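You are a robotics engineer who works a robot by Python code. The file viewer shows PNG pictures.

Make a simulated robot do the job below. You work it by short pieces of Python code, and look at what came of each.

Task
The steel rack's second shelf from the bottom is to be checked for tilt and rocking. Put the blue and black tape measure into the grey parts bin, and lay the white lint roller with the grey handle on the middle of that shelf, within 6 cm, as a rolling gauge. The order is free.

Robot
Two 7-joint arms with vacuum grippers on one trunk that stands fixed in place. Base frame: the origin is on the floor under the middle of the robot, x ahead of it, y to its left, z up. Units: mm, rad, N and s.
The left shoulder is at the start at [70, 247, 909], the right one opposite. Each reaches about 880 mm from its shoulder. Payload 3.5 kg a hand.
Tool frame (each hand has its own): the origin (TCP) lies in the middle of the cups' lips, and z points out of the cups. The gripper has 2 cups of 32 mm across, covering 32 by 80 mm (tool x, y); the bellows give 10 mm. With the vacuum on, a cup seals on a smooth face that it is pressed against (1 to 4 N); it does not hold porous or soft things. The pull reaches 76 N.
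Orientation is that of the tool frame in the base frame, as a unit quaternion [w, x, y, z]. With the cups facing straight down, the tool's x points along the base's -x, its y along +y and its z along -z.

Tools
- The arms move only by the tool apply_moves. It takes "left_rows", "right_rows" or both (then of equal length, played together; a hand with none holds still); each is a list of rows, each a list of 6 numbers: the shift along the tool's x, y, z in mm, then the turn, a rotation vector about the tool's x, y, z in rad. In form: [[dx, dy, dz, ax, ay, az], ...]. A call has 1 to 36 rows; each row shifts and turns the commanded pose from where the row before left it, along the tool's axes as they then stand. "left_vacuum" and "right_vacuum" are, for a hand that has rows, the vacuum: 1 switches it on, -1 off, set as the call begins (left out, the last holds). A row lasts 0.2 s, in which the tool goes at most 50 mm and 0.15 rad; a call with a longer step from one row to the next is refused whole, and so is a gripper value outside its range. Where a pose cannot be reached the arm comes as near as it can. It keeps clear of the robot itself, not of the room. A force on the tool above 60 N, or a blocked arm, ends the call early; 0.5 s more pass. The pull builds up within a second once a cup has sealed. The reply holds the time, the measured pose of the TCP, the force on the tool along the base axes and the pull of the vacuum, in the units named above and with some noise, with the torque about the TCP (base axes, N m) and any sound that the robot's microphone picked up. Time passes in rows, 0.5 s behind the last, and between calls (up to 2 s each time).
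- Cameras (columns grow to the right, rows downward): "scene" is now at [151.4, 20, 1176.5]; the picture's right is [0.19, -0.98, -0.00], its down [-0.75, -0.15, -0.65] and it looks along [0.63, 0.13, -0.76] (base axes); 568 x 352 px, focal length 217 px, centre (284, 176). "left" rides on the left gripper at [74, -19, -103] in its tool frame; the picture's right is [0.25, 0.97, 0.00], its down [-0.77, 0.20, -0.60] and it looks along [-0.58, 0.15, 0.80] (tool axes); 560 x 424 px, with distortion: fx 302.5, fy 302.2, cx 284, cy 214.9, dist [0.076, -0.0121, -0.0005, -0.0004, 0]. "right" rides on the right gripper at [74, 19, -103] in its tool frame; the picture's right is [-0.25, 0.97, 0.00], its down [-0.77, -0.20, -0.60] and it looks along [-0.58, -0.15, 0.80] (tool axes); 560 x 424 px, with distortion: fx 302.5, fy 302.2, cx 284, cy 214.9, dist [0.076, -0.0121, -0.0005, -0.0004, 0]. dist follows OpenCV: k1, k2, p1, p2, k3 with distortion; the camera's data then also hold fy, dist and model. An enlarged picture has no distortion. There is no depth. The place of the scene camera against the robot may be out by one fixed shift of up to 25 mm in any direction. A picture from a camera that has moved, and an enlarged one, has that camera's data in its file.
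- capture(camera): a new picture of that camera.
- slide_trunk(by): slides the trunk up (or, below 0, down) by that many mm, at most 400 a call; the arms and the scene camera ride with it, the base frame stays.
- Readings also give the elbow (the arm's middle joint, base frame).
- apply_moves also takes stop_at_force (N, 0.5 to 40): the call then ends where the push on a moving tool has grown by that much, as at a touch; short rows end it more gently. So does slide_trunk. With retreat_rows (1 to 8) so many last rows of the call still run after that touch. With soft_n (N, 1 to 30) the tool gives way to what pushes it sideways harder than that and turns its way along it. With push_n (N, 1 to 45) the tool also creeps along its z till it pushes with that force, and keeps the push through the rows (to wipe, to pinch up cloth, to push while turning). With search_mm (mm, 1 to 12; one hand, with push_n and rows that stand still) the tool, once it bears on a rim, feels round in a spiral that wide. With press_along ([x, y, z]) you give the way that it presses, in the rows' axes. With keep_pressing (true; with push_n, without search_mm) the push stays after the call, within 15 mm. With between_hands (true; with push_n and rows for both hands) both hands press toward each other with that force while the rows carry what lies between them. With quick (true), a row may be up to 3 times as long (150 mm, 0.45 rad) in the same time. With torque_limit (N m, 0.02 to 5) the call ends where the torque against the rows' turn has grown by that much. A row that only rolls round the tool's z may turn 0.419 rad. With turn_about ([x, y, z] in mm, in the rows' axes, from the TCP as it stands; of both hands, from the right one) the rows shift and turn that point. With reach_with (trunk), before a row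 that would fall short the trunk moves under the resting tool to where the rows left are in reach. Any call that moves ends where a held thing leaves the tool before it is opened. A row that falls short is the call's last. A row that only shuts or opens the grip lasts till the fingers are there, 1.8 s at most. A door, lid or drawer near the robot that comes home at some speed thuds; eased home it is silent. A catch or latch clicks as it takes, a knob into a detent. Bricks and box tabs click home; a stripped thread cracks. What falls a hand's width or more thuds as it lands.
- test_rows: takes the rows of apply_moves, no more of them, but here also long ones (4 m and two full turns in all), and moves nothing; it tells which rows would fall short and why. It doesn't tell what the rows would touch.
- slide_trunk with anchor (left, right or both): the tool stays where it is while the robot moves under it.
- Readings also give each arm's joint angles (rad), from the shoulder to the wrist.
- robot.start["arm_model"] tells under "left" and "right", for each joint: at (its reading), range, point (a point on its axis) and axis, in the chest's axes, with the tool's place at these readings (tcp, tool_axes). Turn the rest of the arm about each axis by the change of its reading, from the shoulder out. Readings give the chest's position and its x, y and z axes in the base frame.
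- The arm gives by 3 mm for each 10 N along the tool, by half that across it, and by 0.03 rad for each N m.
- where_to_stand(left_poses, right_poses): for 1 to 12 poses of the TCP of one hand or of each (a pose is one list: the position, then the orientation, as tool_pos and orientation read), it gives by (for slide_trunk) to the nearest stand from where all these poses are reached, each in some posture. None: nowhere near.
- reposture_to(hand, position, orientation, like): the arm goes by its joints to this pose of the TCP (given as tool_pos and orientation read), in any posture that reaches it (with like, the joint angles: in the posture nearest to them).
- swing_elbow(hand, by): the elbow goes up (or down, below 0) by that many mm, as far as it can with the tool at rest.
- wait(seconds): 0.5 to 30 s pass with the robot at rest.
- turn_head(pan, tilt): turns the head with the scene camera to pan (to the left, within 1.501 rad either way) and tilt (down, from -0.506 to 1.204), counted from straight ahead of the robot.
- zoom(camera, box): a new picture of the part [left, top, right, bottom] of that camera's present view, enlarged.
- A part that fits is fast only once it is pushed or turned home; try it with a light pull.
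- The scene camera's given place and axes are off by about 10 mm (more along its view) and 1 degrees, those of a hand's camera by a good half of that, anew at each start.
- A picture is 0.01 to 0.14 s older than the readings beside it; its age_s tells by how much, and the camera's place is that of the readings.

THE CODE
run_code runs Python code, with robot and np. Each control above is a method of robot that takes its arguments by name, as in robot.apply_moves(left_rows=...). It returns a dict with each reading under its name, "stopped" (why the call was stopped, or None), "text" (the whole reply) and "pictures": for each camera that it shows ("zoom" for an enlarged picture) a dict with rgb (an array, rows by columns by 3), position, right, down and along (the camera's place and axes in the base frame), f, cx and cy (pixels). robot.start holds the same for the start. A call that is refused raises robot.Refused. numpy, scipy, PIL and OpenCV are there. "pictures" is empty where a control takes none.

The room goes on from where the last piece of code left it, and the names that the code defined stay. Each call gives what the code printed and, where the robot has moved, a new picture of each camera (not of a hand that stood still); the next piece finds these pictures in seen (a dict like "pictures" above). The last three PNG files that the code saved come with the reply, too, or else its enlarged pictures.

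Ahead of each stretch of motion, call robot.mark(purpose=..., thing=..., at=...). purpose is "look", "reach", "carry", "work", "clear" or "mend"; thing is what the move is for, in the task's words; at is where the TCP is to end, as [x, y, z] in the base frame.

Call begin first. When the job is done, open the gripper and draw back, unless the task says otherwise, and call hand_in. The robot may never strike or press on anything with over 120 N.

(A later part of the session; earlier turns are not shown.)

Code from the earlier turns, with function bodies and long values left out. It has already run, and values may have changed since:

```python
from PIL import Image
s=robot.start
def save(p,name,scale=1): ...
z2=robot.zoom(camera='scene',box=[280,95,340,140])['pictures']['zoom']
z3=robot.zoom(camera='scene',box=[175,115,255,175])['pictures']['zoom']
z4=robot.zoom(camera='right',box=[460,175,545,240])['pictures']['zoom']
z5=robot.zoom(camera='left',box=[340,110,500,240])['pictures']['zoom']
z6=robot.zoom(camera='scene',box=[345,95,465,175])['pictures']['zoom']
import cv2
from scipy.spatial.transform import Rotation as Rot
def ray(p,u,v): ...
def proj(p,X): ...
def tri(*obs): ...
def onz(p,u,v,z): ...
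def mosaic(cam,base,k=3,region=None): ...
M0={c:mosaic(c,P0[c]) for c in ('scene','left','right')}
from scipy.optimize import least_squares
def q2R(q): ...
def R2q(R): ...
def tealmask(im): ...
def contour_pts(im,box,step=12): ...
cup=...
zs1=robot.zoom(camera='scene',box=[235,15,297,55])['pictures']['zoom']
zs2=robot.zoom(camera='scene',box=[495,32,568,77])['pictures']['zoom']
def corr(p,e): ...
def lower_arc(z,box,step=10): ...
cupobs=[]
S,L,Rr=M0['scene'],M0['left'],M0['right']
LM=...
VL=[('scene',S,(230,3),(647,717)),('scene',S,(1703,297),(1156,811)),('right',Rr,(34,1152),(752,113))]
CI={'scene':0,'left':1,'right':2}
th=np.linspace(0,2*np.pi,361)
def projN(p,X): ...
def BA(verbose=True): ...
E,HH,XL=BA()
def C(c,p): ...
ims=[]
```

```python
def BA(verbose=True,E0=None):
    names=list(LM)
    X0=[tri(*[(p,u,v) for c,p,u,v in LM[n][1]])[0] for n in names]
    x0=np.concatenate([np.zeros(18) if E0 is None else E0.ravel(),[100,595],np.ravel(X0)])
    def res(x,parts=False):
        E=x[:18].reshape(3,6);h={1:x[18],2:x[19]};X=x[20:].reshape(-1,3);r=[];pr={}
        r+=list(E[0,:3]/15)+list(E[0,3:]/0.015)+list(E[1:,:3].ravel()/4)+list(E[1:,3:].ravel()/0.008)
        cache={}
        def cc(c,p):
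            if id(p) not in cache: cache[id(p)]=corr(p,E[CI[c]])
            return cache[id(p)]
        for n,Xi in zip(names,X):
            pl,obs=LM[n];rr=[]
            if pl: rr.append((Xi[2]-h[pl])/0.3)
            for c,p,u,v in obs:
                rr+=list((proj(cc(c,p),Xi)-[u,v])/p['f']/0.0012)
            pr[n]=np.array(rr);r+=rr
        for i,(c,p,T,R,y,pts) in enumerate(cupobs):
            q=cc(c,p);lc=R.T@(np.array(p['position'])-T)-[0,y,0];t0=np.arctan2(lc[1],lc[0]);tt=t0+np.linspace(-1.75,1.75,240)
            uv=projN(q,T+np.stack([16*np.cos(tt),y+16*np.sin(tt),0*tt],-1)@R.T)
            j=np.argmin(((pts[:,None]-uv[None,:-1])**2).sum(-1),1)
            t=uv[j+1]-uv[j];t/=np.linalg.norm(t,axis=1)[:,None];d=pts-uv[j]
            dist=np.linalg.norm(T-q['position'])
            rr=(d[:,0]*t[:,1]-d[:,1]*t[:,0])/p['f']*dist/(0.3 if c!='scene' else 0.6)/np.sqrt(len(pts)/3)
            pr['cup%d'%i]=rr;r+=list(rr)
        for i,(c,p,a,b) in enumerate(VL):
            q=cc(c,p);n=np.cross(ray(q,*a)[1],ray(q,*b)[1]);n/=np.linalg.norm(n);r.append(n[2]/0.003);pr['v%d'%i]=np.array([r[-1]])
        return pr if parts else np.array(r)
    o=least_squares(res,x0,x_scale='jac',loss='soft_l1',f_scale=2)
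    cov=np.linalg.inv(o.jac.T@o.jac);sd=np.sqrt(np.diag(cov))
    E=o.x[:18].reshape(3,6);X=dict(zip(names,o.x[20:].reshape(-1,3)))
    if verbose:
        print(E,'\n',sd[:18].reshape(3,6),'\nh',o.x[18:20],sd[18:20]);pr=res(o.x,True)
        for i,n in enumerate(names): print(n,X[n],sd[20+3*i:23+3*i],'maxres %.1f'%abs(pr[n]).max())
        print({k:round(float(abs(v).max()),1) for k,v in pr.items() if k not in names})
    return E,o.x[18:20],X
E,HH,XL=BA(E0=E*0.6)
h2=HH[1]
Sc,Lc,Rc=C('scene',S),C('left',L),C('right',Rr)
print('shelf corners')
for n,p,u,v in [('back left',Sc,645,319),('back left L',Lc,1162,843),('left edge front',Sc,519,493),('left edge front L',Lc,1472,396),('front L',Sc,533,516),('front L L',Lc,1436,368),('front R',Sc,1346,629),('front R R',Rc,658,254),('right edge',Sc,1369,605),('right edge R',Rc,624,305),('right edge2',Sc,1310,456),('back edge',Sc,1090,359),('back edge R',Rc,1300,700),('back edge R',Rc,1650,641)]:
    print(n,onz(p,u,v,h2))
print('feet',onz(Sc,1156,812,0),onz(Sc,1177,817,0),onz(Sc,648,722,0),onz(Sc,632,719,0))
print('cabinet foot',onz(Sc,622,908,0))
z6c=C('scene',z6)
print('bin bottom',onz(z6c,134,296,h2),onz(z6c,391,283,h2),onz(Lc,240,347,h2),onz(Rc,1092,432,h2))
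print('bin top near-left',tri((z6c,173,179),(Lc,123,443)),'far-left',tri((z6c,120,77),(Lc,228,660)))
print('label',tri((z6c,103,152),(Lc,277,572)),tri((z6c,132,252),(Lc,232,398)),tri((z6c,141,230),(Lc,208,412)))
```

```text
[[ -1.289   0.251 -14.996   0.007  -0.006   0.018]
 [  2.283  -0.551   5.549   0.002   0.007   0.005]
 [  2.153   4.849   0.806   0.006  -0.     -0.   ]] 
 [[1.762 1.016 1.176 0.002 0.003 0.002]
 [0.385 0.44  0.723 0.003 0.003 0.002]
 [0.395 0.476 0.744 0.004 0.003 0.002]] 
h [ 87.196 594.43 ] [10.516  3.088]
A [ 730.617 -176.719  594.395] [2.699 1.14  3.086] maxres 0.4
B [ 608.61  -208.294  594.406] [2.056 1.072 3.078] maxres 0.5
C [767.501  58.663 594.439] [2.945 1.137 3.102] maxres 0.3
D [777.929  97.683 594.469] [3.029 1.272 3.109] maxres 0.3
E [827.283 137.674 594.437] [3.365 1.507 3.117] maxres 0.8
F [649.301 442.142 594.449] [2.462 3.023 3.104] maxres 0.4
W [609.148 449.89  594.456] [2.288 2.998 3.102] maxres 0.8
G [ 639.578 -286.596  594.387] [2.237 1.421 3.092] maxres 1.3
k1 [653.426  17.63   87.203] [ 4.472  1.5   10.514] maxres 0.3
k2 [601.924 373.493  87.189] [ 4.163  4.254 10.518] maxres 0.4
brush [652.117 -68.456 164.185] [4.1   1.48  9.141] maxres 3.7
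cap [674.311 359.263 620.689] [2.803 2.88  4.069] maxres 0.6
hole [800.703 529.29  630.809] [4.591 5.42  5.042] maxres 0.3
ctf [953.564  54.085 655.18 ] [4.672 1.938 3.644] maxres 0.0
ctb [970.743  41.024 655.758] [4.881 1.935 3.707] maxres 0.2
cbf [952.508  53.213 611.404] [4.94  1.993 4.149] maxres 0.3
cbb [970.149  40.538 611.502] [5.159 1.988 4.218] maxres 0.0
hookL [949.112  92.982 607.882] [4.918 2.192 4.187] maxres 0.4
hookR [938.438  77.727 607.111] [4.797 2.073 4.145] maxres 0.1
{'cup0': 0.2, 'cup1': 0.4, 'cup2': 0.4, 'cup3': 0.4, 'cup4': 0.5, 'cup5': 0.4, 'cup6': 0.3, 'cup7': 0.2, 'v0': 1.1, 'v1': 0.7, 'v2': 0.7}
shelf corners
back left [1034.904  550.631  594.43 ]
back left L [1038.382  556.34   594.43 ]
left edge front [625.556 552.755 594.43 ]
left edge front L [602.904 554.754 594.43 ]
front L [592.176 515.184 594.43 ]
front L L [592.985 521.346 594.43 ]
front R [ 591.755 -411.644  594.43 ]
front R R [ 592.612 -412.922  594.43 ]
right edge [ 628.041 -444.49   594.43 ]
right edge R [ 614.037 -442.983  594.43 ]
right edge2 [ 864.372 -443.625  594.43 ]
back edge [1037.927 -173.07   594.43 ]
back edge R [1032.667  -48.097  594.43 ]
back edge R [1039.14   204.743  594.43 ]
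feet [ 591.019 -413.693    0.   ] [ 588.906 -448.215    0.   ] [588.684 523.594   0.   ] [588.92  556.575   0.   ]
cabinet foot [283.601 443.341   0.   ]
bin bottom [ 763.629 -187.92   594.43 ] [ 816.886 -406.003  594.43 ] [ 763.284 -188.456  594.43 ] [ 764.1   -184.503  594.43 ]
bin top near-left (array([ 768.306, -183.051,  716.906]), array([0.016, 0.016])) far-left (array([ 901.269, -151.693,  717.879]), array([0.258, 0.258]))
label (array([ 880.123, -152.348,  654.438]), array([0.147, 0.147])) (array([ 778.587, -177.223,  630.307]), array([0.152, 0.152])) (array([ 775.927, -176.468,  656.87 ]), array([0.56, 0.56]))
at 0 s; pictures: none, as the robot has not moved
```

```python
def onplane(p,u,v,P,n):
    o,d=ray(p,u,v);n=np.array(n,float);return o+d*((np.array(P)-o)@n)/(d@n)
for n,p,u,v in [('beam low',Sc,280,75),('beam low',Sc,1400,129),('beam top',Sc,240,3),('beam top',Sc,1400,37),('low L',Lc,380,772),('top L',Lc,200,1058),('low R',Rc,1300,750),('top R',Rc,1400,1035)]:
    print(n,onplane(p,u,v,[588,0,0],[1,0,0]))
print('bin top',[onz(z6c,u,v,717.5) for u,v in((173,179),(120,77),(384,64),(477,171))])
print('cabinet top corner',onplane(Sc,333,652,[283.6,0,0],[1,0,0]))
zt1=robot.zoom(camera='scene',box=[292,103,330,131])['pictures']['zoom']
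zt2=robot.zoom(camera='right',box=[470,184,535,235])['pictures']['zoom']
save(zt1,'a.png',2);save(zt2,'b.png',2)
for z in(zt1,zt2):print(z['f'],z['cx'],z['cy'])
```

```text
beam low [ 588.     506.776 1057.577]
beam low [ 588.    -200.192 1054.728]
beam top [ 588.     505.453 1096.874]
beam top [ 588.    -177.066 1095.384]
low L [ 588.      79.475 1056.928]
top L [ 588.      78.047 1095.81 ]
low R [ 588.    -236.912 1054.673]
top R [ 588.    -242.297 1093.62 ]
bin top [array([ 767.535, -182.811,  717.5  ]), array([ 901.52 , -151.594,  717.5  ]), array([ 957.829, -375.784,  717.5  ]), array([ 815.235, -410.505,  717.5  ])]
cabinet top corner [283.6   383.981 832.391]
2725.3 -55.4 917.7
2556.7 -1504.1 253.9
at 0 s; pictures: a.png, b.png
```

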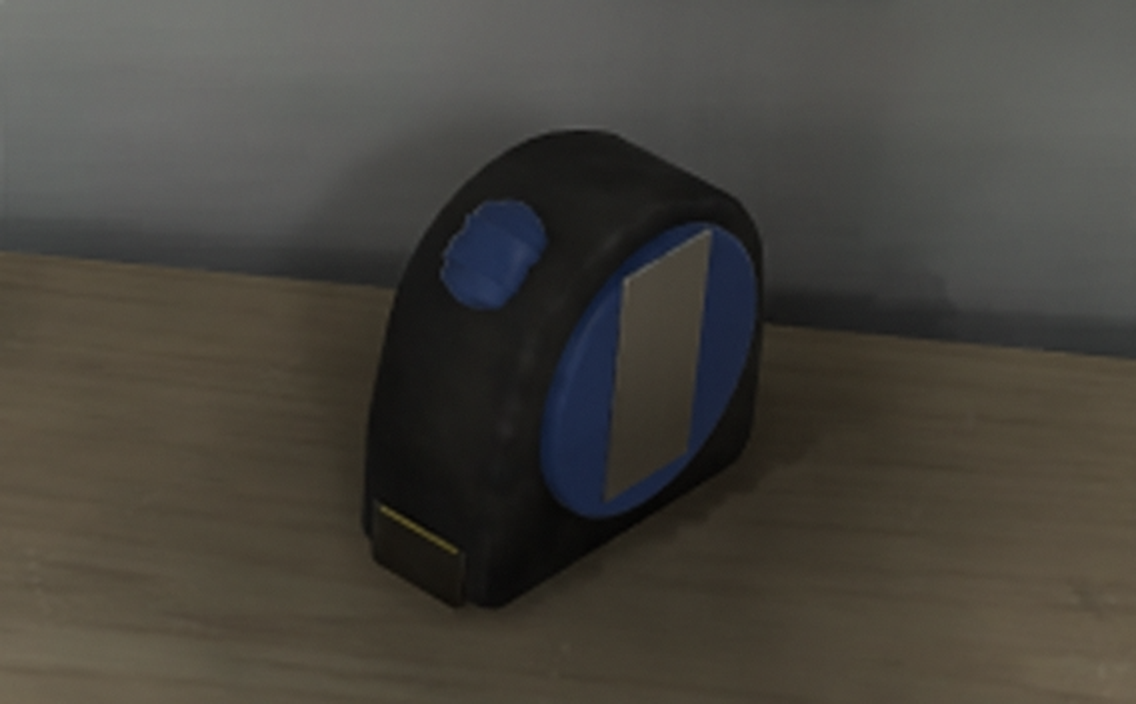

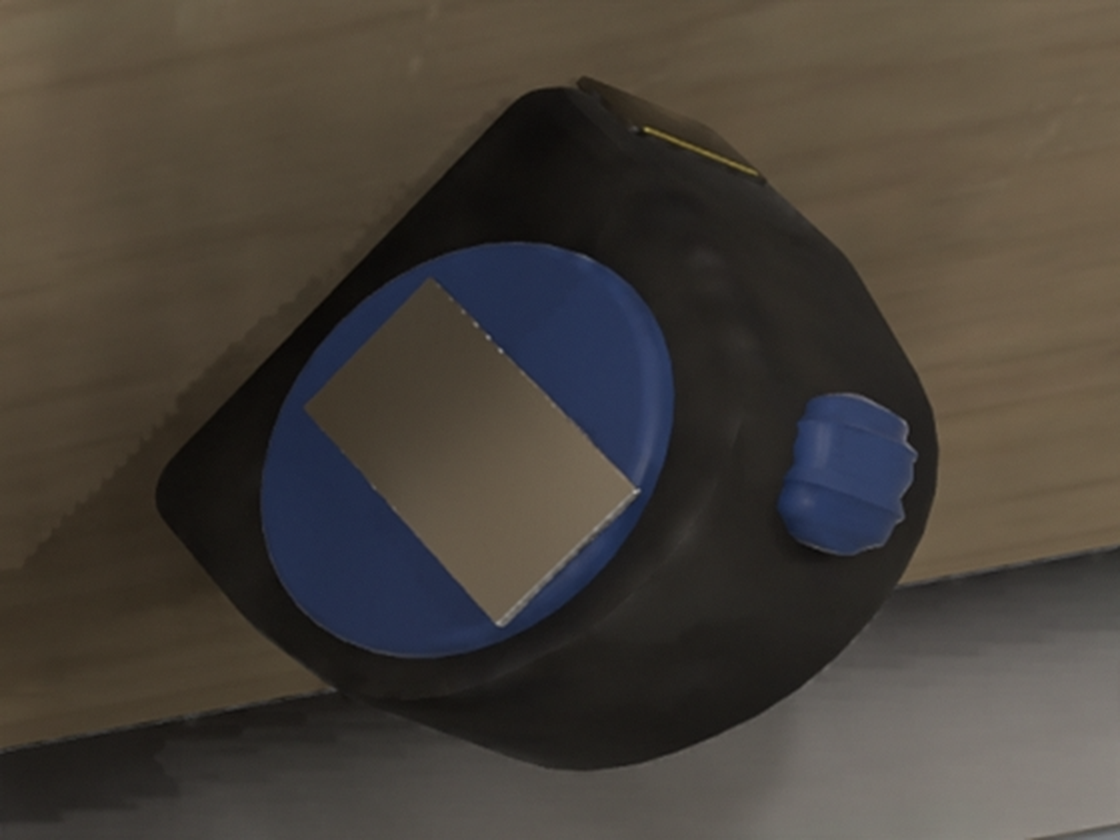

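```python
AM=s['arm_model']
def fk(h,q,chest=None,allp=False):
    m=AM[h];R=np.eye(3);t=np.zeros(3);pts=[]
    for i in range(7):
        p=np.array(m['point'][i]);a=np.array(m['axis'][i]);a=a/np.linalg.norm(a)
        pts.append(R@p+t)
        Ri=Rot.from_rotvec(a*(q[i]-m['at'][i])).as_matrix()
        t=t+R@(p-Ri@p);R=R@Ri
    T=R@np.array(m['tcp'])+t;Rt=R@np.array(m['tool_axes']).T
    c=np.array(s['chest position'] if chest is None else chest,float)
    return (T+c,Rt,np.array(pts)+c) if allp else (T+c,Rt)
from scipy.optimize import minimize
for h in('left','right'):
    sh=np.array(AM[h]['point'][1])+s['chest position']
    tgt=np.array([973,62,sh[2]])
    best=None
    for k in range(6):
        q0=np.array([1.5,0,0,0.3,0,0,0])+np.random.randn(7)*0.3
        o=minimize(lambda q:np.linalg.norm(fk(h,q)[0]-tgt),q0,bounds=AM[h]['range'])
        if best is None or o.fun<best.fun:best=o
    T,R,P=fk(h,best.x,allp=True);print(h,best.fun,best.x,T,np.linalg.norm(T-sh));print(P)
def Rz_y(z,y):
    z=np.array(z,float);z/=np.linalg.norm(z);y=np.array(y,float);y-=z*(y@z);y/=np.linalg.norm(y);return np.stack([np.cross(y,z),y,z],1)
for x in (700,750,800,850,900,930,960,975):
    out=[]
    for pitch in (90,60,30,10):
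        a=np.radians(pitch);R=Rz_y([np.cos(a)*0.98,-np.cos(a)*0.2,-np.sin(a)],[0.2,0.98,0])
        r=robot.where_to_stand(left_poses=[[x,62,660]+R2q(R)])
        out.append(r.get('by'))
    print(x,out)
print(r)
```

```text
left 37.12731127350414 [ 1.655 -0.177  0.311  0.18  -0.     0.093 -0.059] [936.637  69.495 908.5  ] 883.7322980055065
[[ 71.1   175.3   908.5  ]
 [ 71.1   247.9   908.5  ]
 [176.188 228.94  917.455]
 [422.246 175.478 908.514]
 [675.283 125.507 915.396]
 [750.549 107.852 908.498]
 [804.415  96.741 908.47 ]]
right 69.15437962092876 [ 1.501 -0.272  2.424  0.18  -0.     0.093  0.487] [907.548  39.677 908.5  ] 883.7576677375035
[[  71.1   -173.1    908.5  ]
 [  71.1   -245.6    908.5  ]
 [ 174.077 -216.739  901.436]
 [ 410.469 -129.805  908.46 ]
 [ 656.051  -51.015  902.944]
 [ 727.73   -21.687  908.529]
 [ 779.784   -3.927  908.505]]
700 [-100.0, -100.0, 0.0, 0.0]
750 [None, 0.0, -100.0, -100.0]
800 [None, -100.0, -100.0, -200.0]
850 [None, None, -100.0, -200.0]
900 [None, None, None, None]
930 [None, None, None, None]
960 [None, None, None, None]
975 [None, None, None, None]
{'stopped': None, 'text': 'by: None', 'by': None, 'pictures': {}}
at 0 s; pictures: scene
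```

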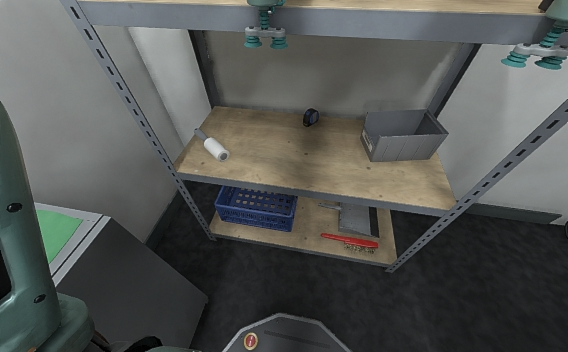

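```python
def rows_between(T0,R0,poses):
    rows=[]
    for T,R in poses:
        rows.append(list(map(float,np.concatenate([R0.T@(np.array(T)-T0),Rot.from_matrix(R0.T@R).as_rotvec()]))));T0,R0=np.array(T,float),R
    return rows
TL=np.array(s['left_tool_pos']);RL=q2R(s['left_orientation'])
sh=np.array([71.1,247.9,908.5])
d=np.array([0.98,-0.2,0]);d/=np.linalg.norm(d)
R=Rz_y(d,[0.2,0.98,0])
poses=[(sh+d*r,R) for r in (700,800,830,850,860,870,875,880,890,920)]
r=robot.test_rows(left_rows=rows_between(TL,RL,poses));print(r)
zr1=robot.zoom(camera='scene',box=[183,122,243,167])['pictures']['zoom']
zr2=robot.zoom(camera='left',box=[345,132,470,230])['pictures']['zoom']
save(zr1,'a.png',2);save(zr2,'b.png',2)
```

```text
{'stopped': None, 'text': 'left hand would fall short: row 9, 10 (row 9: the arm is stretched; short by 7.0 mm and 0.0 rad; no clear posture reaches the last pose from here; with reach_with the robot looks for a place from which the rows are in reach)', 'left hand would fall short': 'row 9, 10 (row 9: the arm is stretched; short by 7.0 mm and 0.0 rad; no clear posture reaches the last pose from here; with reach_with the robot looks for a place from which the rows are in reach)', 'pictures': {}}
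at 0 s; pictures: scene, a.png, b.png
```

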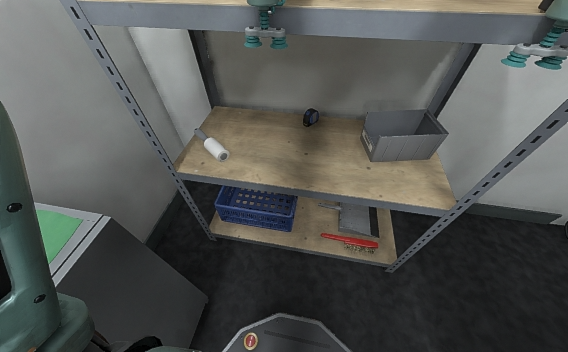

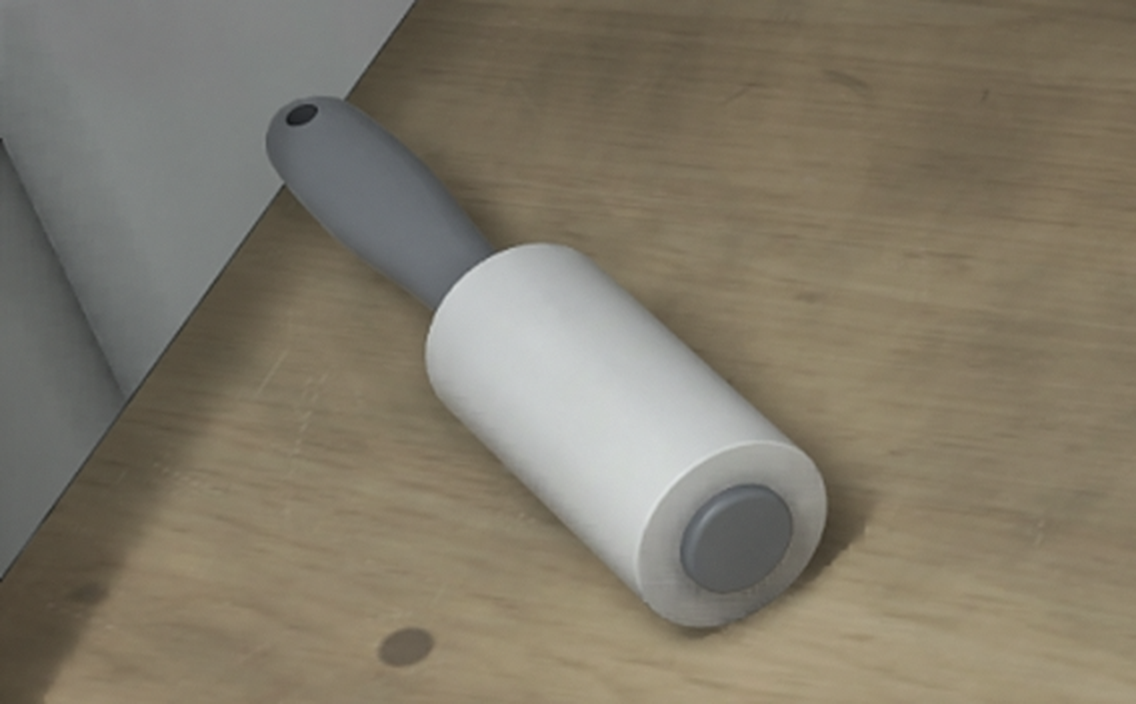

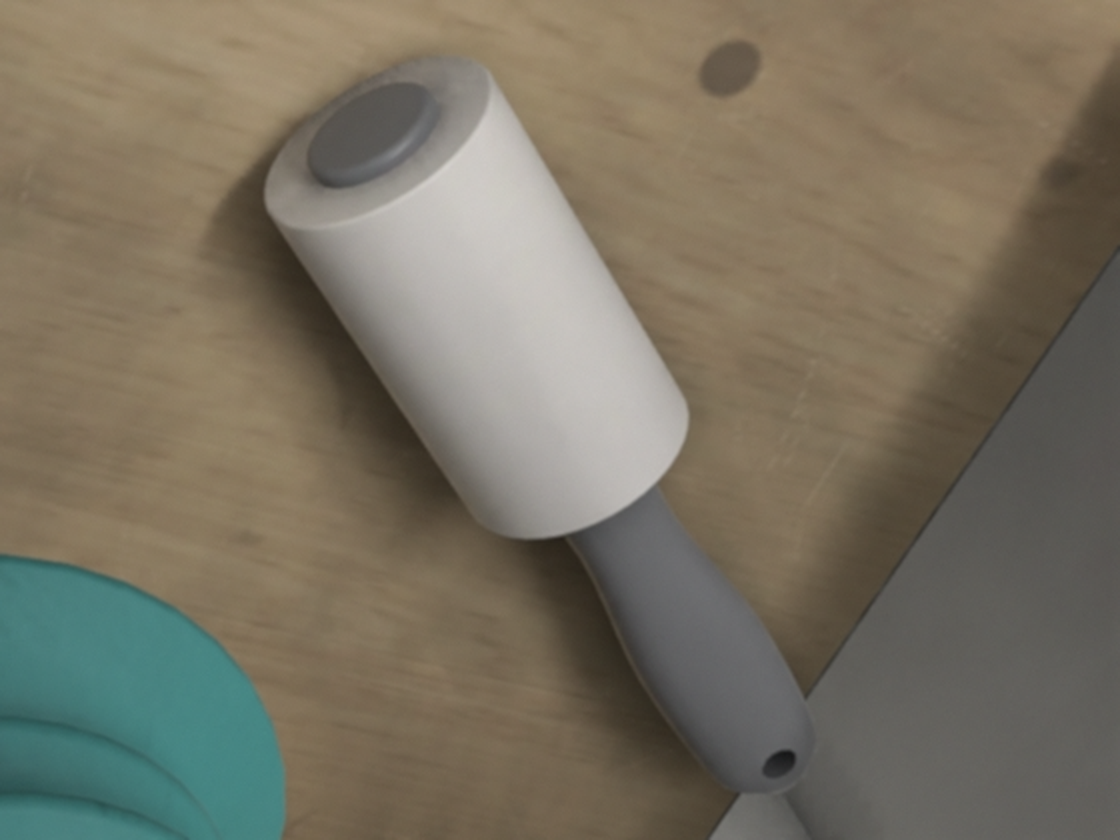

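```python
c1,c2=C('scene',zr1),C('left',zr2)
near1=np.array([(637,570),(650,520),(690,470),(760,440),(810,460),(827,505),(810,565),(770,605),(700,627),(655,610)])/2
far1=np.array([(426,355),(440,305),(480,262),(540,243),(570,248)])/2
near2=np.array([(265,195),(285,145),(340,95),(400,65),(450,56),(485,70),(490,105),(460,155),(400,200),(320,228),(280,222)])/2
far2=np.array([(688,420),(670,470),(620,513),(560,537),(520,539),(485,525)])/2
def circ(c,a,r):
    a=a/np.linalg.norm(a);e1=np.cross(a,[0,0,1.]);e1/=np.linalg.norm(e1);e2=np.cross(a,e1)
    return c+r*(np.cos(th)[:,None]*e1+np.sin(th)[:,None]*e2)
def cres(p,X,pts):
    uv=projN(p,X);j=np.argmin(((pts[:,None]-uv[None,:-1])**2).sum(-1),1)
    t=uv[j+1]-uv[j];t/=np.linalg.norm(t,axis=1)[:,None];d=pts-uv[j]
    return d[:,0]*t[:,1]-d[:,1]*t[:,0]
def f(x):
    c=x[:3];a=np.array([np.cos(x[3])*np.cos(x[4]),np.sin(x[3])*np.cos(x[4]),np.sin(x[4])]);r=x[5];l=x[6]
    return np.concatenate([cres(c1,circ(c,a,r),near1),cres(c1,circ(c+a*l,a,r),far1),cres(c2,circ(c,a,r),near2),cres(c2,circ(c+a*l,a,r),far2)])
o=least_squares(f,[676,361,621,0.93,0,26,100]);print(o.x,abs(o.fun).max())
rx=o.x;ra=np.array([np.cos(rx[3]),np.sin(rx[3]),0]);rc=rx[:3]+ra*rx[6]/2;print('roll centre',rc,ra)
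# handle profile
def prof(p,u,v):
    o_,d=ray(p,u/2,v/2);n=np.cross(d,ra);n/=np.linalg.norm(n)
    t=np.linalg.lstsq(np.stack([ra,-d],1),o_-rc,rcond=None)[0];return round(t[0],1),round(float((o_-rc)@n),1)
print([prof(c2,*p) for p in [(657,487),(690,535),(750,605),(790,670),(815,740),(790,789),(740,792),(690,745),(640,680),(605,610),(568,540)]])
print([prof(c1,*p) for p in [(495,251),(440,182),(380,120),(335,97),(283,104),(266,145),(300,203),(360,258),(435,310)]])
t1,t2=C('scene',zt1),C('right',zt2)
for n,a,b in [('ctf',(625,281),(639,491)),('ctb',(711,230),(499,626)),('cbf',(605,503),(431,279)),('cbb',(688,452),(303,408)),('hookL',(381,507),(757,174)),('hookR',(459,552),(645,130)),('button',(494,255),(848,474))]:
    print(n,*tri((t1,a[0]/2,a[1]/2),(t2,b[0]/2,b[1]/2)))
print('base',onz(t1,497/2,607/2,h2),onz(t1,738/2,460/2,h2),onz(t1,365/2,535/2,h2),onz(t2,525/2,95/2,h2),onz(t2,163/2,468/2,h2))
```

```text
[676.481 361.496 619.874   0.926  -0.003  25.826 101.745] 1.3301251239188527
roll centre [707.06  402.151 619.874] [0.601 0.799 0.   ]
[(np.float64(70.6), -11.5), (np.float64(88.3), -12.1), (np.float64(116.9), -15.3), (np.float64(142.0), -15.2), (np.float64(167.5), -11.6), (np.float64(179.2), -0.4), (np.float64(171.9), 10.1), (np.float64(148.9), 13.9), (np.float64(121.4), 15.3), (np.float64(96.0), 13.1), (np.float64(71.3), 11.4)]
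[(np.float64(79.1), 11.1), (np.float64(112.9), 14.6), (np.float64(147.4), 15.9), (np.float64(167.3), 12.2), (np.float64(180.6), 1.2), (np.float64(172.7), -10.1), (np.float64(145.5), -14.9), (np.float64(113.1), -14.3), (np.float64(78.8), -10.5)]
ctf [952.99   53.861 655.308] [0.347 0.347]
ctb [970.75   40.834 655.171] [0.323 0.323]
cbf [953.273  53.566 610.114] [0.402 0.402]
cbb [970.574  40.509 610.126] [0.3 0.3]
hookL [949.231  92.534 607.408] [0.229 0.229]
hookR [938.053  77.461 607.889] [0.45 0.45]
button [955.467  76.548 656.445] [0.379 0.379]
base [940.933  70.024 594.43 ] [991.644  31.739 594.43 ] [958.139  95.809 594.43 ] [940.292  71.234 594.43 ] [990.763  33.212 594.43 ]
at 0 s; pictures: none, as the robot has not moved
```

```python
robot.mark(purpose='look',thing='steel rack and the room beside it',at=[float(a) for a in TL])
r=robot.turn_head(pan=0.7,tilt=0.35);print(r['text'])
st=r
M1=mosaic('scene',robot.capture(camera='scene')['pictures']['scene']);save(M1,'a.png')
print({a:b for a,b in M1.items() if a!='rgb'})
```

```text
t: 1.3
left_tool_pos: [563.2, 134.4, 1045.0]
left_orientation: [0.0, 0.0, 1.0, -0.001]
left_contact_force: [-0.4, 1.3, -0.1]
left_wrist_torque: [-0.04, -0.03, -0.01]
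left_pull: 0.0
left_joint angles: [2.742, -0.093, 0.236, 1.222, 0.143, -1.51, 0.11]
left_elbow: [236.9, 209.1, 1227.6]
right_tool_pos: [562.5, -293.6, 1036.8]
right_orientation: [0.0, 0.0, 1.0, 0.0]
right_contact_force: [-0.3, -0.6, -0.6]
right_wrist_torque: [-0.01, -0.01, -0.01]
right_pull: 0.0
right_joint angles: [2.747, 0.038, 0.024, 1.262, 0.485, -1.475, -0.476]
right_elbow: [235.4, -261.1, 1229.2]
trunk travel left (down, up): [-405.0, 435.0]
chest position: [1.2, 1.1, 908.4]
chest axes: [[1.0, 0.0, -0.0001], [0.0, 1.0, 0.0], [0.0001, 0.0, 1.0]]
head pan, tilt: [0.7, 0.351]
{'position': array([ 150.2,   84.3, 1238.3]), 'right': array([ 0.644, -0.765, -0.   ]), 'down': array([-0.263, -0.222, -0.939]), 'along': array([ 0.718,  0.605, -0.344]), 'f': 650.4000000000001, 'cx': 852.0, 'cy': 528.0}
at 1 s; pictures: scene, a.png
```

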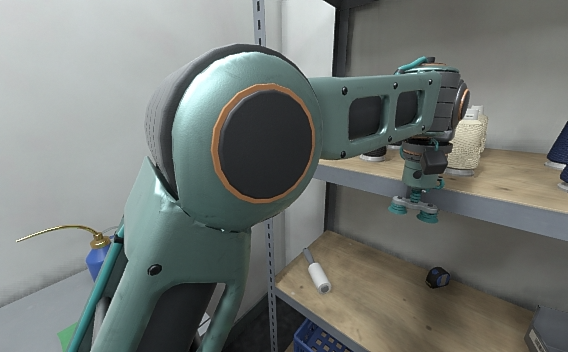

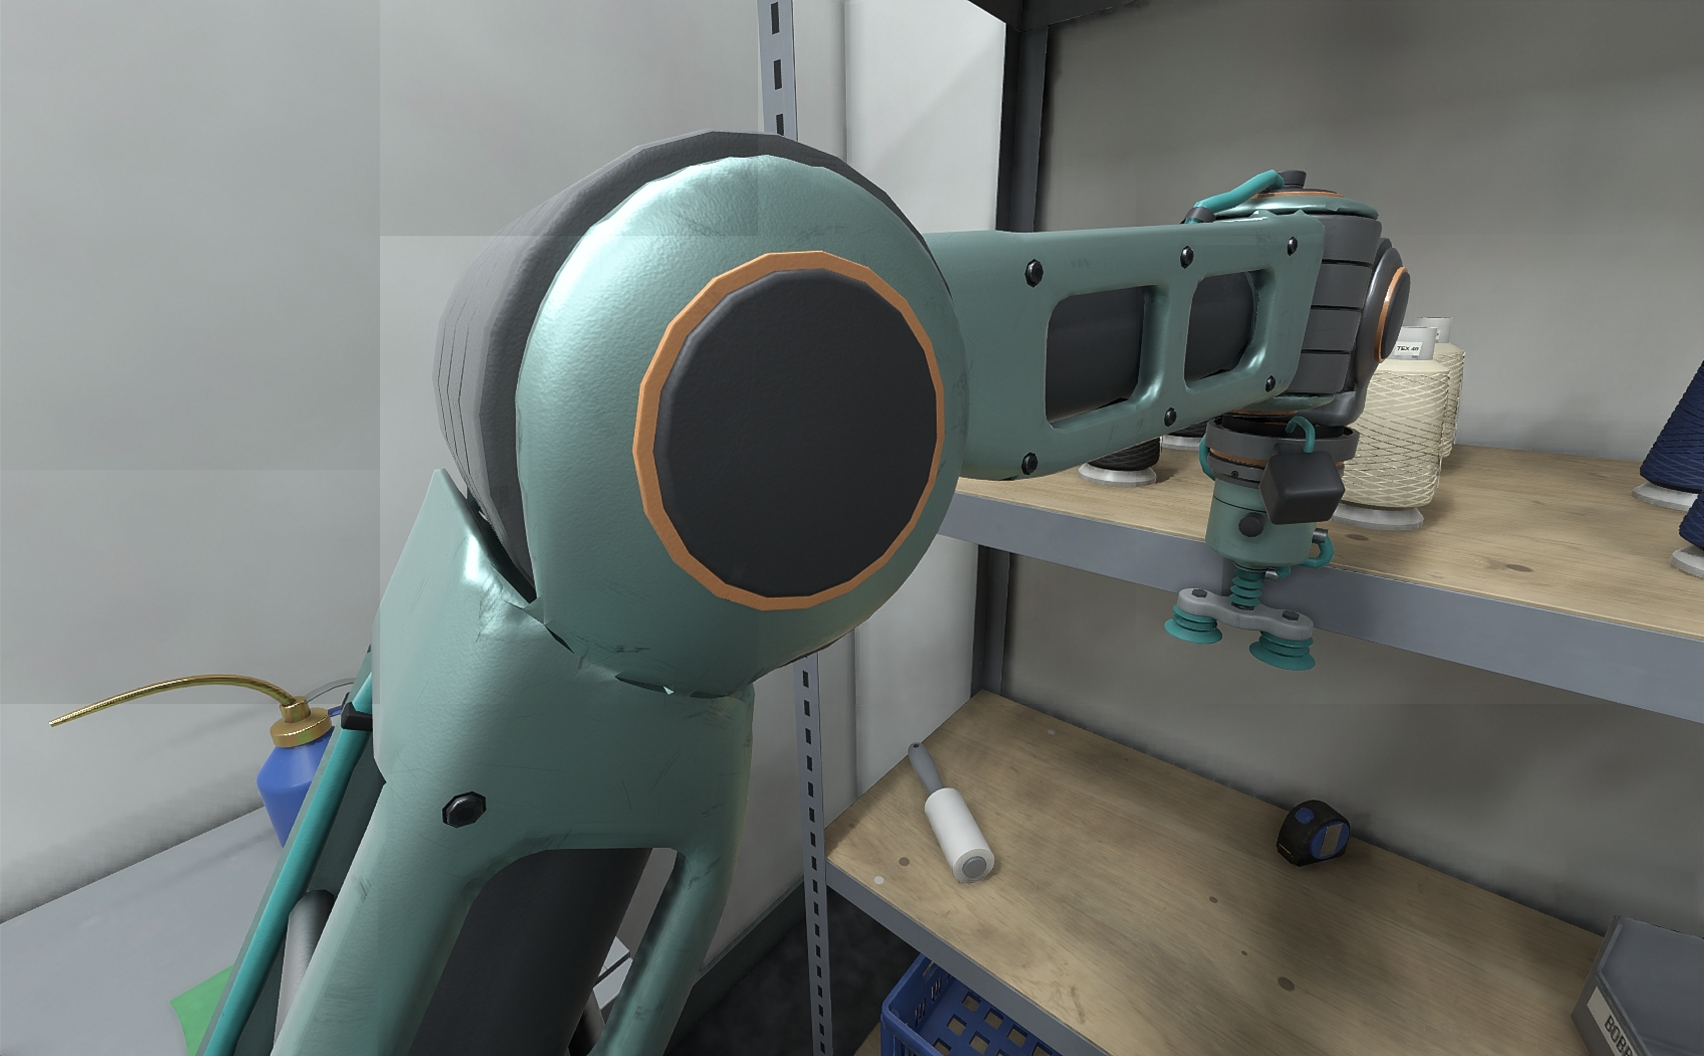

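```python
for n,u,v in [('C',1285,983),('D',1243,953),('E',1214,900),('F',904,861),('W',879,880),('cap',975,866),('hole',916,746)]:
    print(n,proj(C('scene',M1),XL[n])-[u,v])
M1c=C('scene',M1)
print('cab corner',tri((Sc,333,652),(M1c,631,962)),tri((Sc,308,645),(M1c,628,951)))
o_,d_=ray(Sc,333,652)
for z in (850,800,775,750,700):print(onz(Sc,333,652,z),onz(Sc,168,860,z))
zh=robot.zoom(camera='scene',box=[330,50,530,230])['pictures']['zoom']
im=cv2.resize(np.array(zh['rgb']).astype(np.uint8),None,fx=3,fy=3,interpolation=cv2.INTER_CUBIC);zc_=C('scene',zh)
for zz,rr in [(0,40),(-25,10),(-50,32),(-75,32),(-100,35),(-125,45),(-150,45),(-190,50)]:
    for a in np.linspace(0,6.28,60):
        uv=proj(zc_,TL+RL@[rr*np.cos(a),rr*np.sin(a),zz])*3; cv2.circle(im,tuple(int(a) for a in uv),2,(255,255,0),-1)
uv=proj(zc_,TL+RL@[74,-19,-103])*3;cv2.circle(im,tuple(int(a) for a in uv),6,(255,0,0),-1)
Image.fromarray(im).save('a.png')
```

```text
C [ -7.231 -15.901]
D [ -6.36 -16.01]
E [ -6.985 -14.231]
F [ -2.395 -12.531]
W [ -2.241 -14.055]
cap [ -3.698 -12.48 ]
hole [ -1.618 -10.551]
cab corner (array([286.77 , 406.812, 810.851]), array([5.409, 5.409])) (array([275.764, 387.633, 847.127]), array([3.437, 3.437]))
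[276.557 365.913 850.   ] [160.899 365.428 850.   ]
[296.555 417.214 800.   ] [163.777 416.657 800.   ]
[306.554 442.864 775.   ] [165.216 442.272 775.   ]
[316.554 468.515 750.   ] [166.655 467.886 750.   ]
[336.552 519.815 700.   ] [169.534 519.115 700.   ]
at 1 s; pictures: a.png
```

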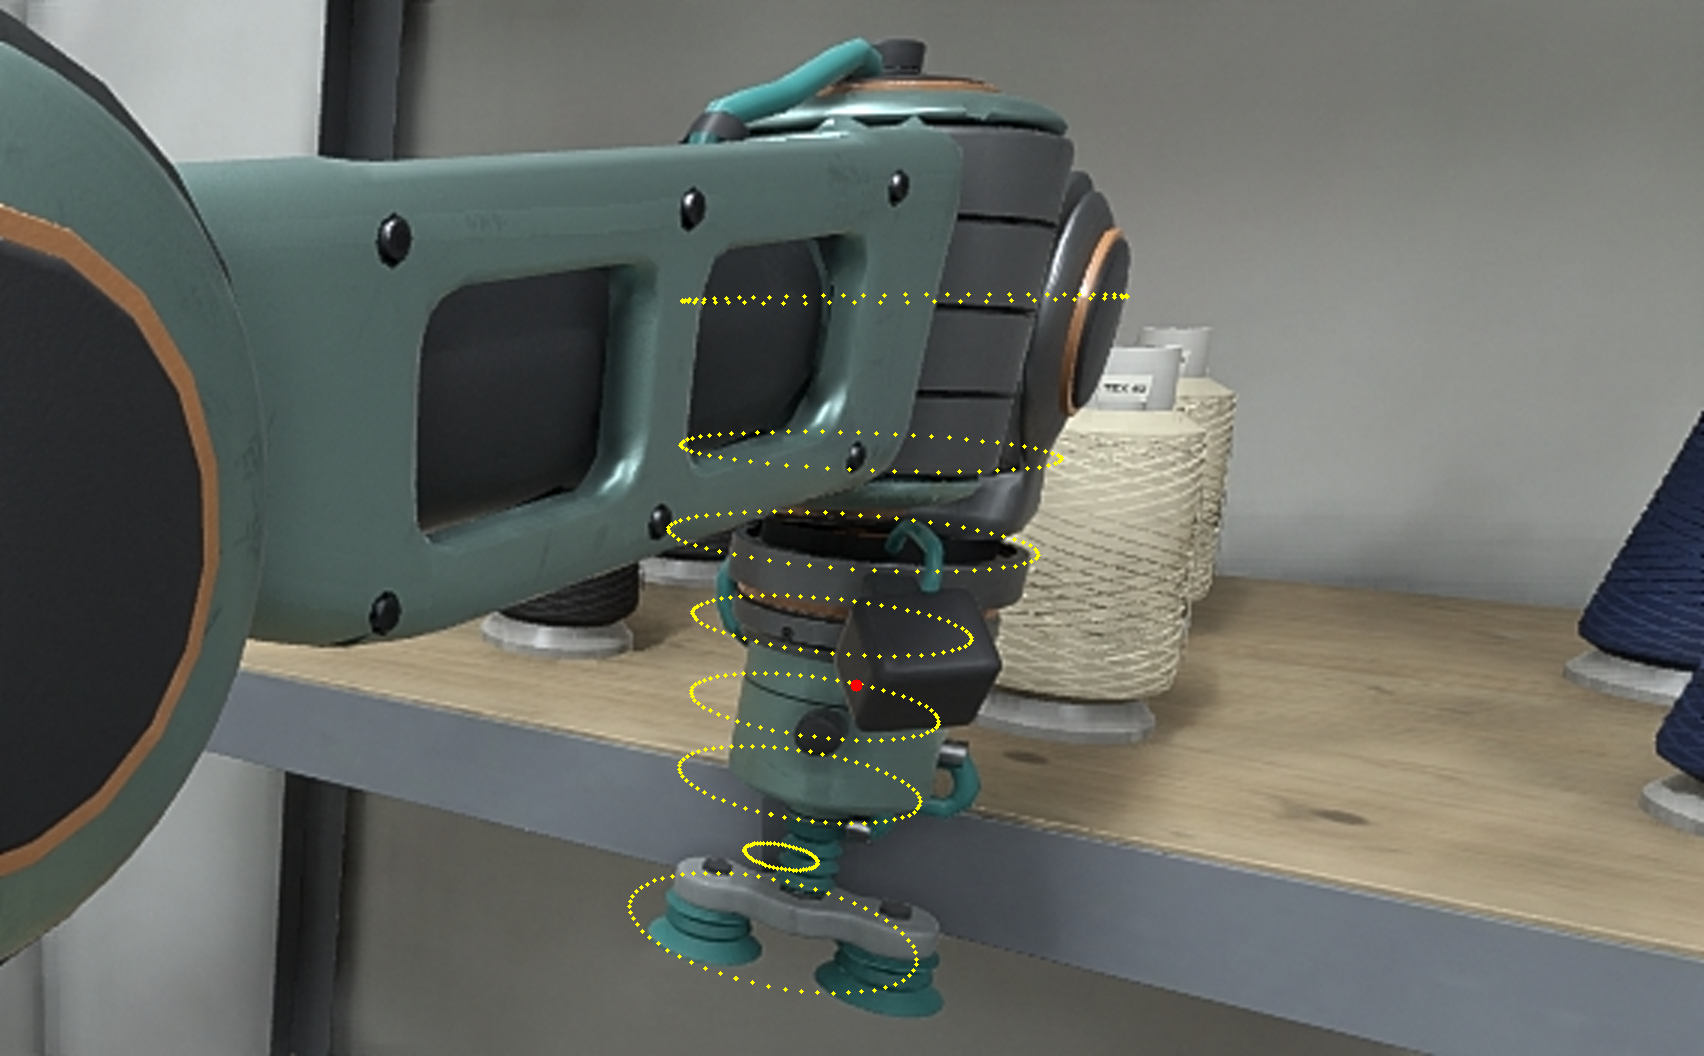

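```python
from scipy.interpolate import CubicSpline,PchipInterpolator
from scipy.spatial.transform import RotationSpline
def pose(h,r=None):
    r=r or st;return np.array(r[h+'_tool_pos'],float),q2R(r[h+'_orientation'])
def path(wps,vmax=40,wmax=0.12,n=None,ease=True):
    P=np.array([w[0] for w in wps],float);Rs=Rot.from_matrix([w[1] for w in wps])
    dl=np.maximum(np.linalg.norm(np.diff(P,axis=0),axis=1)/vmax,(Rs[:-1].inv()*Rs[1:]).magnitude()/wmax)+1e-6
    t=np.r_[0,np.cumsum(dl)];fp=PchipInterpolator(t,P)
    Q=Rs.as_quat()
    for i in range(1,len(Q)):
        if Q[i]@Q[i-1]<0:Q[i]*=-1
    fq=PchipInterpolator(t,Q);fr=lambda x:Rot.from_quat(fq(x))
    tt=np.linspace(0,t[-1],600);pp=fp(tt);rr=fr(tt)
    c=np.r_[0,np.cumsum(np.maximum(np.linalg.norm(np.diff(pp,axis=0),axis=1)/vmax,(rr[:-1].inv()*rr[1:]).magnitude()/wmax)+1e-9)]
    if n is None:n=int(np.ceil(c[-1]+(2 if ease else 0)))
    w=np.ones(n)
    if ease:
        i=np.arange(n);w=np.minimum(1,np.minimum(i+1,n-i)/3)
    ts=np.interp(np.cumsum(w)/w.sum()*c[-1],c,tt)
    return [(fp(x),fr(x).as_matrix()) for x in ts]
def ik(h,T,R,q0,chest=None,w=3):
    lo,hi=np.array(AM[h]['range']).T
    def f(q):
        t,r=fk(h,q,chest);return np.r_[t-T,Rot.from_matrix(R.T@r).as_rotvec()*300,(q-q0)*w]
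    o=least_squares(f,np.clip(q0,lo+1e-4,hi-1e-4),bounds=(lo,hi));return o.x,np.linalg.norm(o.fun[:6])
def sim(h,poses,q,chest=None,every=1):
    q=np.array(q)
    for i,(T,R) in enumerate(poses):
        q,e=ik(h,T,R,q,chest);_,_,P=fk(h,q,chest,True)
        if i%every==0 or i==len(poses)-1:print(i,T.round(0),'err %.1f'%e,q.round(2),'elb',P[3].round(0),'j5',P[4].round(0),'wr',P[5].round(0))
    return q
Z=np.array([0,0,1.])
def hdir(deg): return np.array([np.cos(np.radians(deg)),np.sin(np.radians(deg)),0])
GS=-4   # grip point along the roll
Rg=Rz_y(-Z,ra);Tg=rc+ra*GS+Z*25.8
def hook(Hxy,hz,ndeg,phi,tilt,s_=140,off=24):
    # pose of the left TCP for the handle point s_ at Hxy, height hz; the pushing side faces -hdir(ndeg)
    n=hdir(ndeg);u=hdir(ndeg-90);t=np.radians(tilt);p=np.radians(phi)
    a=u*np.cos(t)-Z*np.sin(t);dn=-Z*np.cos(t)-u*np.sin(t);z=n*np.cos(p)+dn*np.sin(p)
    R=Rz_y(z,a);return np.array([Hxy[0],Hxy[1],hz])-a*(s_-GS)-z*off,R
TL,RL=pose('left')
def yawR(R,deg):return Rot.from_rotvec(Z*np.radians(deg)).as_matrix()@R
p1=path([(TL,RL),([505,175,1010],yawR(RL,-4)),([490,280,810],yawR(RL,-20)),([570,345,735],yawR(RL,-30)),(Tg+[-8,-3,55],Rg)])
q=sim('left',p1,st['left_joint angles'],every=2)
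tc=np.array([973.5,62.6,h2+38]);tn=hdir(53.3);tu=hdir(-36.7)
hk0=hook(tc+tn*45+tu*-12,h2+22,45,15,6)
p2=path([(Tg,Rg),(Tg+[-5,-15,60],yawR(Rg,-5)),hook([860,290],h2+170,85,70,0),hook([960,140],h2+170,48,22,4)])
q=sim('left',p2,q,every=3)
ch=np.array(st['chest position'])-[0,0,120]
p3=path([hook([960,140],h2+50,48,22,4),hk0,hook([950,40],h2+22,35,15,6),hook([880,0],h2+22,18,25,6),hook([825,-15],h2+22,8,45,6)])
q=sim('left',p3,q,ch,every=1)
allp=p1[::3]+[(Tg,Rg)]+p2[::2]+[(T+Z*120,R) for T,R in p3]
print(len(allp));print(robot.test_rows(left_rows=rows_between(TL,RL,allp))['text'])
```

```text
0 [ 552.  140. 1041.] err 0.0 [ 2.78 -0.08  0.24  1.29  0.14 -1.48  0.1 ] elb [ 226.  213. 1230.] j5 [ 476.  149. 1238.] wr [ 552.  141. 1231.]
2 [ 506.  173. 1012.] err 0.0 [ 2.92 -0.02  0.21  1.58  0.11 -1.33  0.03] elb [ 180.  235. 1250.] j5 [ 431.  181. 1221.] wr [ 506.  173. 1202.]
4 [496. 212. 947.] err 0.0 [ 2.91  0.01  0.12  1.78  0.07 -1.14 -0.11] elb [ 182.  246. 1249.] j5 [ 426.  216. 1170.] wr [ 496.  213. 1137.]
6 [492. 244. 876.] err 0.0 [ 2.84  0.02  0.03  1.91  0.04 -0.93 -0.26] elb [ 206.  254. 1241.] j5 [ 429.  244. 1113.] wr [ 492.  245. 1066.]
8 [490. 281. 808.] err 0.0 [ 2.73  0.05 -0.06  1.99  0.02 -0.74 -0.44] elb [ 242.  266. 1223.] j5 [ 438.  277. 1056.] wr [490. 282. 998.]
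10 [530. 321. 758.] err 0.0 [ 2.54  0.09 -0.13  1.85 -0.01 -0.69 -0.62] elb [ 296.  284. 1185.] j5 [ 481.  314. 1008.] wr [530. 322. 948.]
12 [591. 356. 726.] err 0.0 [ 2.35  0.13 -0.17  1.58 -0.04 -0.77 -0.73] elb [ 344.  300. 1135.] j5 [538. 347. 972.] wr [591. 357. 916.]
14 [660. 385. 705.] err 0.0 [ 2.14  0.18 -0.17  1.2  -0.08 -0.92 -0.79] elb [ 383.  316. 1071.] j5 [599. 374. 942.] wr [660. 385. 895.]
16 [697. 396. 701.] err 0.0 [ 2.01  0.2  -0.14  0.95 -0.09 -1.05 -0.81] elb [ 400.  324. 1029.] j5 [630. 385. 929.] wr [697. 396. 891.]
0 [703. 396. 659.] err 0.0 [ 1.91  0.21 -0.13  0.87 -0.1  -1.02 -0.81] elb [410. 326. 995.] j5 [638. 386. 889.] wr [703. 396. 849.]
3 [701. 365. 735.] err 0.0 [ 2.06  0.13 -0.19  0.95 -0.18 -1.1  -0.94] elb [ 397.  299. 1048.] j5 [634. 357. 961.] wr [702. 361. 925.]
6 [705. 336. 768.] err 0.0 [ 2.08  0.01 -0.28  0.93 -0.28 -1.16 -1.14] elb [ 397.  260. 1058.] j5 [639. 314. 989.] wr [710. 311. 956.]
9 [712. 306. 785.] err 0.0 [ 2.08 -0.14 -0.41  0.92 -0.36 -1.16 -1.32] elb [ 395.  212. 1058.] j5 [ 642.  261. 1002.] wr [711. 253. 968.]
12 [733. 272. 787.] err 0.0 [ 2.02 -0.34 -0.6   0.92 -0.35 -1.06 -1.46] elb [ 391.  146. 1035.] j5 [641. 184. 988.] wr [710. 180. 952.]
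15 [774. 246. 786.] err 0.1 [ 1.92 -0.4  -0.37  0.8   0.5  -0.91 -2.19] elb [394. 119. 996.] j5 [641.  94. 926.] wr [713. 124. 918.]
18 [822. 225. 784.] err 0.0 [ 1.64 -0.4  -0.49  0.4   0.8  -0.77 -2.54] elb [407. 122. 905.] j5 [652.  56. 860.] wr [720.  91. 872.]
20 [839. 219. 783.] err 0.0 [ 1.56 -0.4  -0.68  0.32  0.7  -0.79 -2.45] elb [408. 128. 881.] j5 [653.  60. 838.] wr [725.  85. 855.]
0 [849. 215. 657.] err 0.3 [ 1.5  -0.37 -0.96  0.25  0.46 -0.92 -2.18] elb [411. 141. 746.] j5 [657.  73. 709.] wr [733.  79. 722.]
1 [868. 203. 643.] err 9.9 [ 1.46 -0.34 -1.32  0.18  0.02 -0.98 -1.69] elb [415. 156. 742.] j5 [660.  84. 710.] wr [736.  71. 699.]
2 [867. 169. 638.] err 5.3 [ 1.43 -0.38 -1.41  0.18  0.   -0.93 -1.66] elb [410. 143. 735.] j5 [652.  61. 698.] wr [727.  46. 685.]
3 [849. 143. 638.] err 0.6 [ 1.48 -0.37 -2.01  0.03 -0.75 -0.71 -0.81] elb [414. 144. 770.] j5 [644.  32. 739.] wr [701.  34. 687.]
4 [836. 136. 638.] err 15.8 [ 1.47 -0.4  -2.48  0.03 -0.91 -0.29 -0.49] elb [408. 126. 779.] j5 [636.  13. 738.] wr [695.  40. 696.]
5 [824. 131. 640.] err 34.9 [ 1.49 -0.4  -2.57  0.03 -0.91 -0.12 -0.48] elb [408. 124. 786.] j5 [637.  12. 748.] wr [698.  42. 710.]
6 [813. 128. 642.] err 49.8 [ 1.52 -0.4  -2.54  0.03 -0.92  0.   -0.55] elb [408. 124. 797.] j5 [638.  12. 767.] wr [700.  42. 730.]
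7 [803. 125. 644.] err 55.5 [ 1.58 -0.39 -2.37  0.03 -0.96  0.03 -0.73] elb [410. 133. 812.] j5 [642.  22. 798.] wr [701.  48. 754.]
8 [795. 123. 646.] err 52.0 [ 1.63 -0.36 -2.17  0.03 -1.02  0.03 -0.91] elb [413. 146. 826.] j5 [647.  38. 827.] wr [702.  60. 777.]
9 [790. 123. 648.] err 45.7 [ 1.66 -0.34 -2.07  0.03 -1.08  0.03 -1.01] elb [414. 153. 834.] j5 [650.  49. 844.] wr [701.  68. 789.]
10 [789. 123. 648.] err 41.6 [ 1.67 -0.34 -2.03  0.03 -1.1   0.04 -1.04] elb [414. 157. 837.] j5 [650.  53. 851.] wr [700.  72. 794.]
29
left hand would fall short: row 20, 21, 23, 24, 25, 26, 27, 28, 29 (row 20: the arm is stretched; short by 15.0 mm and 0.035 rad; another posture of the arm reaches the last pose; with reach_with the robot looks for a place from which the rows are in reach)
at 1 s; pictures: scene
```

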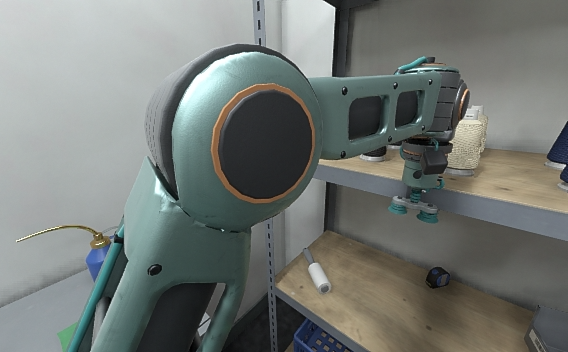

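```python
Rg=Rz_y(-Z,-ra)
def hook(Hxy,hz,ndeg,phi,tilt,s_=167,off=24):
    n=hdir(ndeg);u=hdir(ndeg-90);t=np.radians(tilt);p=np.radians(phi)
    a=u*np.cos(t)-Z*np.sin(t);dn=-Z*np.cos(t)-u*np.sin(t);z=n*np.cos(p)+dn*np.sin(p)
    R=Rz_y(z,-a);return np.array([Hxy[0],Hxy[1],hz])-a*(s_-GS)-z*off,R
H=tc+tn*33+tu*14;print(H,np.linalg.norm(H[:2]-[71.1,247.9]))
for dz in (-140,):
  ch=np.array(st['chest position'])+[0,0,dz];sh=ch+[69.9,246.8,0]
  for nd in (40,32):
    for tilt in (15,25,35,45):
        for phi in (15,25,35,45):
            T,R=hook(H,h2+19,nd,phi,tilt)
            W=T-R[:,2]*190;cam=T+R@[84,-21,-117]
            q,e=ik('left',T,R,np.array([1.7,-0.2,0,0.7,0.3,0,-0.5]),ch,w=6);P=fk('left',q,ch,True)[2]
            print(nd,tilt,phi,'reach %.0f wristH %.0f camclr %.0f j5H %.0f err %.1f'%(np.linalg.norm(W-sh),W[2]-h2,cam[2]-26-h2,P[4][2]-h2,e),q.round(2))
```

```text
[1004.446   80.692  632.43 ] 948.2057981527313
40 15 15 reach 705 wristH 117 camclr -11 j5H 117 err 10.7 [ 1.5  -0.36 -1.24  0.2   0.15 -0.9   1.08]
40 15 25 reach 718 wristH 151 camclr 16 j5H 152 err 21.2 [ 1.57 -0.34 -1.07  0.19  0.07 -0.97  1.03]
40 15 35 reach 735 wristH 182 camclr 43 j5H 181 err 35.8 [ 1.63 -0.31 -0.9   0.19  0.04 -1.04  0.95]
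40 15 45 reach 756 wristH 209 camclr 71 j5H 204 err 53.4 [ 1.68 -0.28 -0.73  0.18  0.02 -1.13  0.88]
40 25 15 reach 719 wristH 141 camclr 16 j5H 143 err 22.5 [ 1.54 -0.37 -1.29  0.19  0.07 -0.95  0.98]
40 25 25 reach 738 wristH 173 camclr 41 j5H 173 err 38.3 [ 1.6  -0.35 -1.12  0.19  0.03 -1.03  0.9 ]
40 25 35 reach 760 wristH 203 camclr 67 j5H 198 err 57.0 [ 1.66 -0.34 -0.96  0.18  0.02 -1.12  0.83]
40 25 45 reach 785 wristH 228 camclr 93 j5H 218 err 77.8 [ 1.7  -0.31 -0.82  0.18  0.01 -1.21  0.78]
40 35 15 reach 738 wristH 162 camclr 42 j5H 163 err 38.6 [ 1.57 -0.38 -1.32  0.19  0.04 -0.99  0.83]
40 35 25 reach 762 wristH 191 camclr 65 j5H 188 err 58.6 [ 1.63 -0.37 -1.17  0.18  0.02 -1.08  0.76]
40 35 35 reach 789 wristH 218 camclr 89 j5H 209 err 80.8 [ 1.67 -0.36 -1.03  0.18  0.01 -1.18  0.71]
40 35 45 reach 817 wristH 241 camclr 112 j5H 227 err 104.5 [ 1.71 -0.34 -0.91  0.18  0.01 -1.28  0.67]
40 45 15 reach 760 wristH 179 camclr 67 j5H 177 err 57.7 [ 1.59 -0.4  -1.35  0.18  0.02 -1.01  0.67]
40 45 25 reach 789 wristH 204 camclr 87 j5H 197 err 81.2 [ 1.64 -0.39 -1.22  0.18  0.01 -1.12  0.61]
40 45 35 reach 819 wristH 227 camclr 108 j5H 214 err 106.4 [ 1.68 -0.39 -1.11  0.18  0.01 -1.22  0.58]
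40 45 45 reach 851 wristH 247 camclr 128 j5H 230 err 132.5 [ 1.71 -0.38 -1.01  0.18  0.01 -1.32  0.56]
32 15 15 reach 697 wristH 117 camclr -11 j5H 110 err 5.6 [ 1.51 -0.32 -1.03  0.22  0.3  -0.68  0.82]
32 15 25 reach 710 wristH 151 camclr 16 j5H 151 err 14.9 [ 1.58 -0.29 -0.98  0.2   0.1  -0.81  0.88]
32 15 35 reach 729 wristH 182 camclr 43 j5H 181 err 31.0 [ 1.64 -0.27 -0.83  0.19  0.04 -0.91  0.82]
32 15 45 reach 752 wristH 209 camclr 71 j5H 204 err 50.7 [ 1.68 -0.24 -0.68  0.18  0.02 -1.01  0.74]
32 25 15 reach 709 wristH 141 camclr 16 j5H 141 err 13.8 [ 1.54 -0.33 -1.21  0.2   0.12 -0.78  0.86]
32 25 25 reach 727 wristH 173 camclr 41 j5H 172 err 29.7 [ 1.61 -0.31 -1.07  0.19  0.05 -0.89  0.8 ]
32 25 35 reach 751 wristH 203 camclr 67 j5H 197 err 49.4 [ 1.66 -0.3  -0.92  0.18  0.02 -0.99  0.72]
32 25 45 reach 778 wristH 228 camclr 93 j5H 218 err 71.8 [ 1.7  -0.28 -0.78  0.18  0.01 -1.09  0.66]
32 35 15 reach 725 wristH 162 camclr 42 j5H 162 err 27.6 [ 1.57 -0.34 -1.28  0.19  0.06 -0.83  0.75]
32 35 25 reach 748 wristH 191 camclr 65 j5H 187 err 47.6 [ 1.63 -0.34 -1.13  0.18  0.03 -0.94  0.68]
32 35 35 reach 776 wristH 218 camclr 89 j5H 208 err 70.3 [ 1.67 -0.33 -1.    0.18  0.02 -1.05  0.62]
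32 35 45 reach 805 wristH 241 camclr 112 j5H 226 err 95.1 [ 1.71 -0.32 -0.89  0.18  0.01 -1.16  0.57]
32 45 15 reach 744 wristH 179 camclr 67 j5H 177 err 44.6 [ 1.59 -0.36 -1.32  0.18  0.03 -0.87  0.61]
32 45 25 reach 772 wristH 204 camclr 87 j5H 197 err 67.6 [ 1.64 -0.36 -1.2   0.18  0.02 -0.98  0.55]
32 45 35 reach 802 wristH 227 camclr 108 j5H 214 err 92.9 [ 1.68 -0.36 -1.09  0.18  0.01 -1.1   0.51]
32 45 45 reach 835 wristH 247 camclr 128 j5H 229 err 119.7 [ 1.71 -0.35 -1.    0.18  0.01 -1.21  0.48]
at 1 s; pictures: none, as the robot has not moved
```

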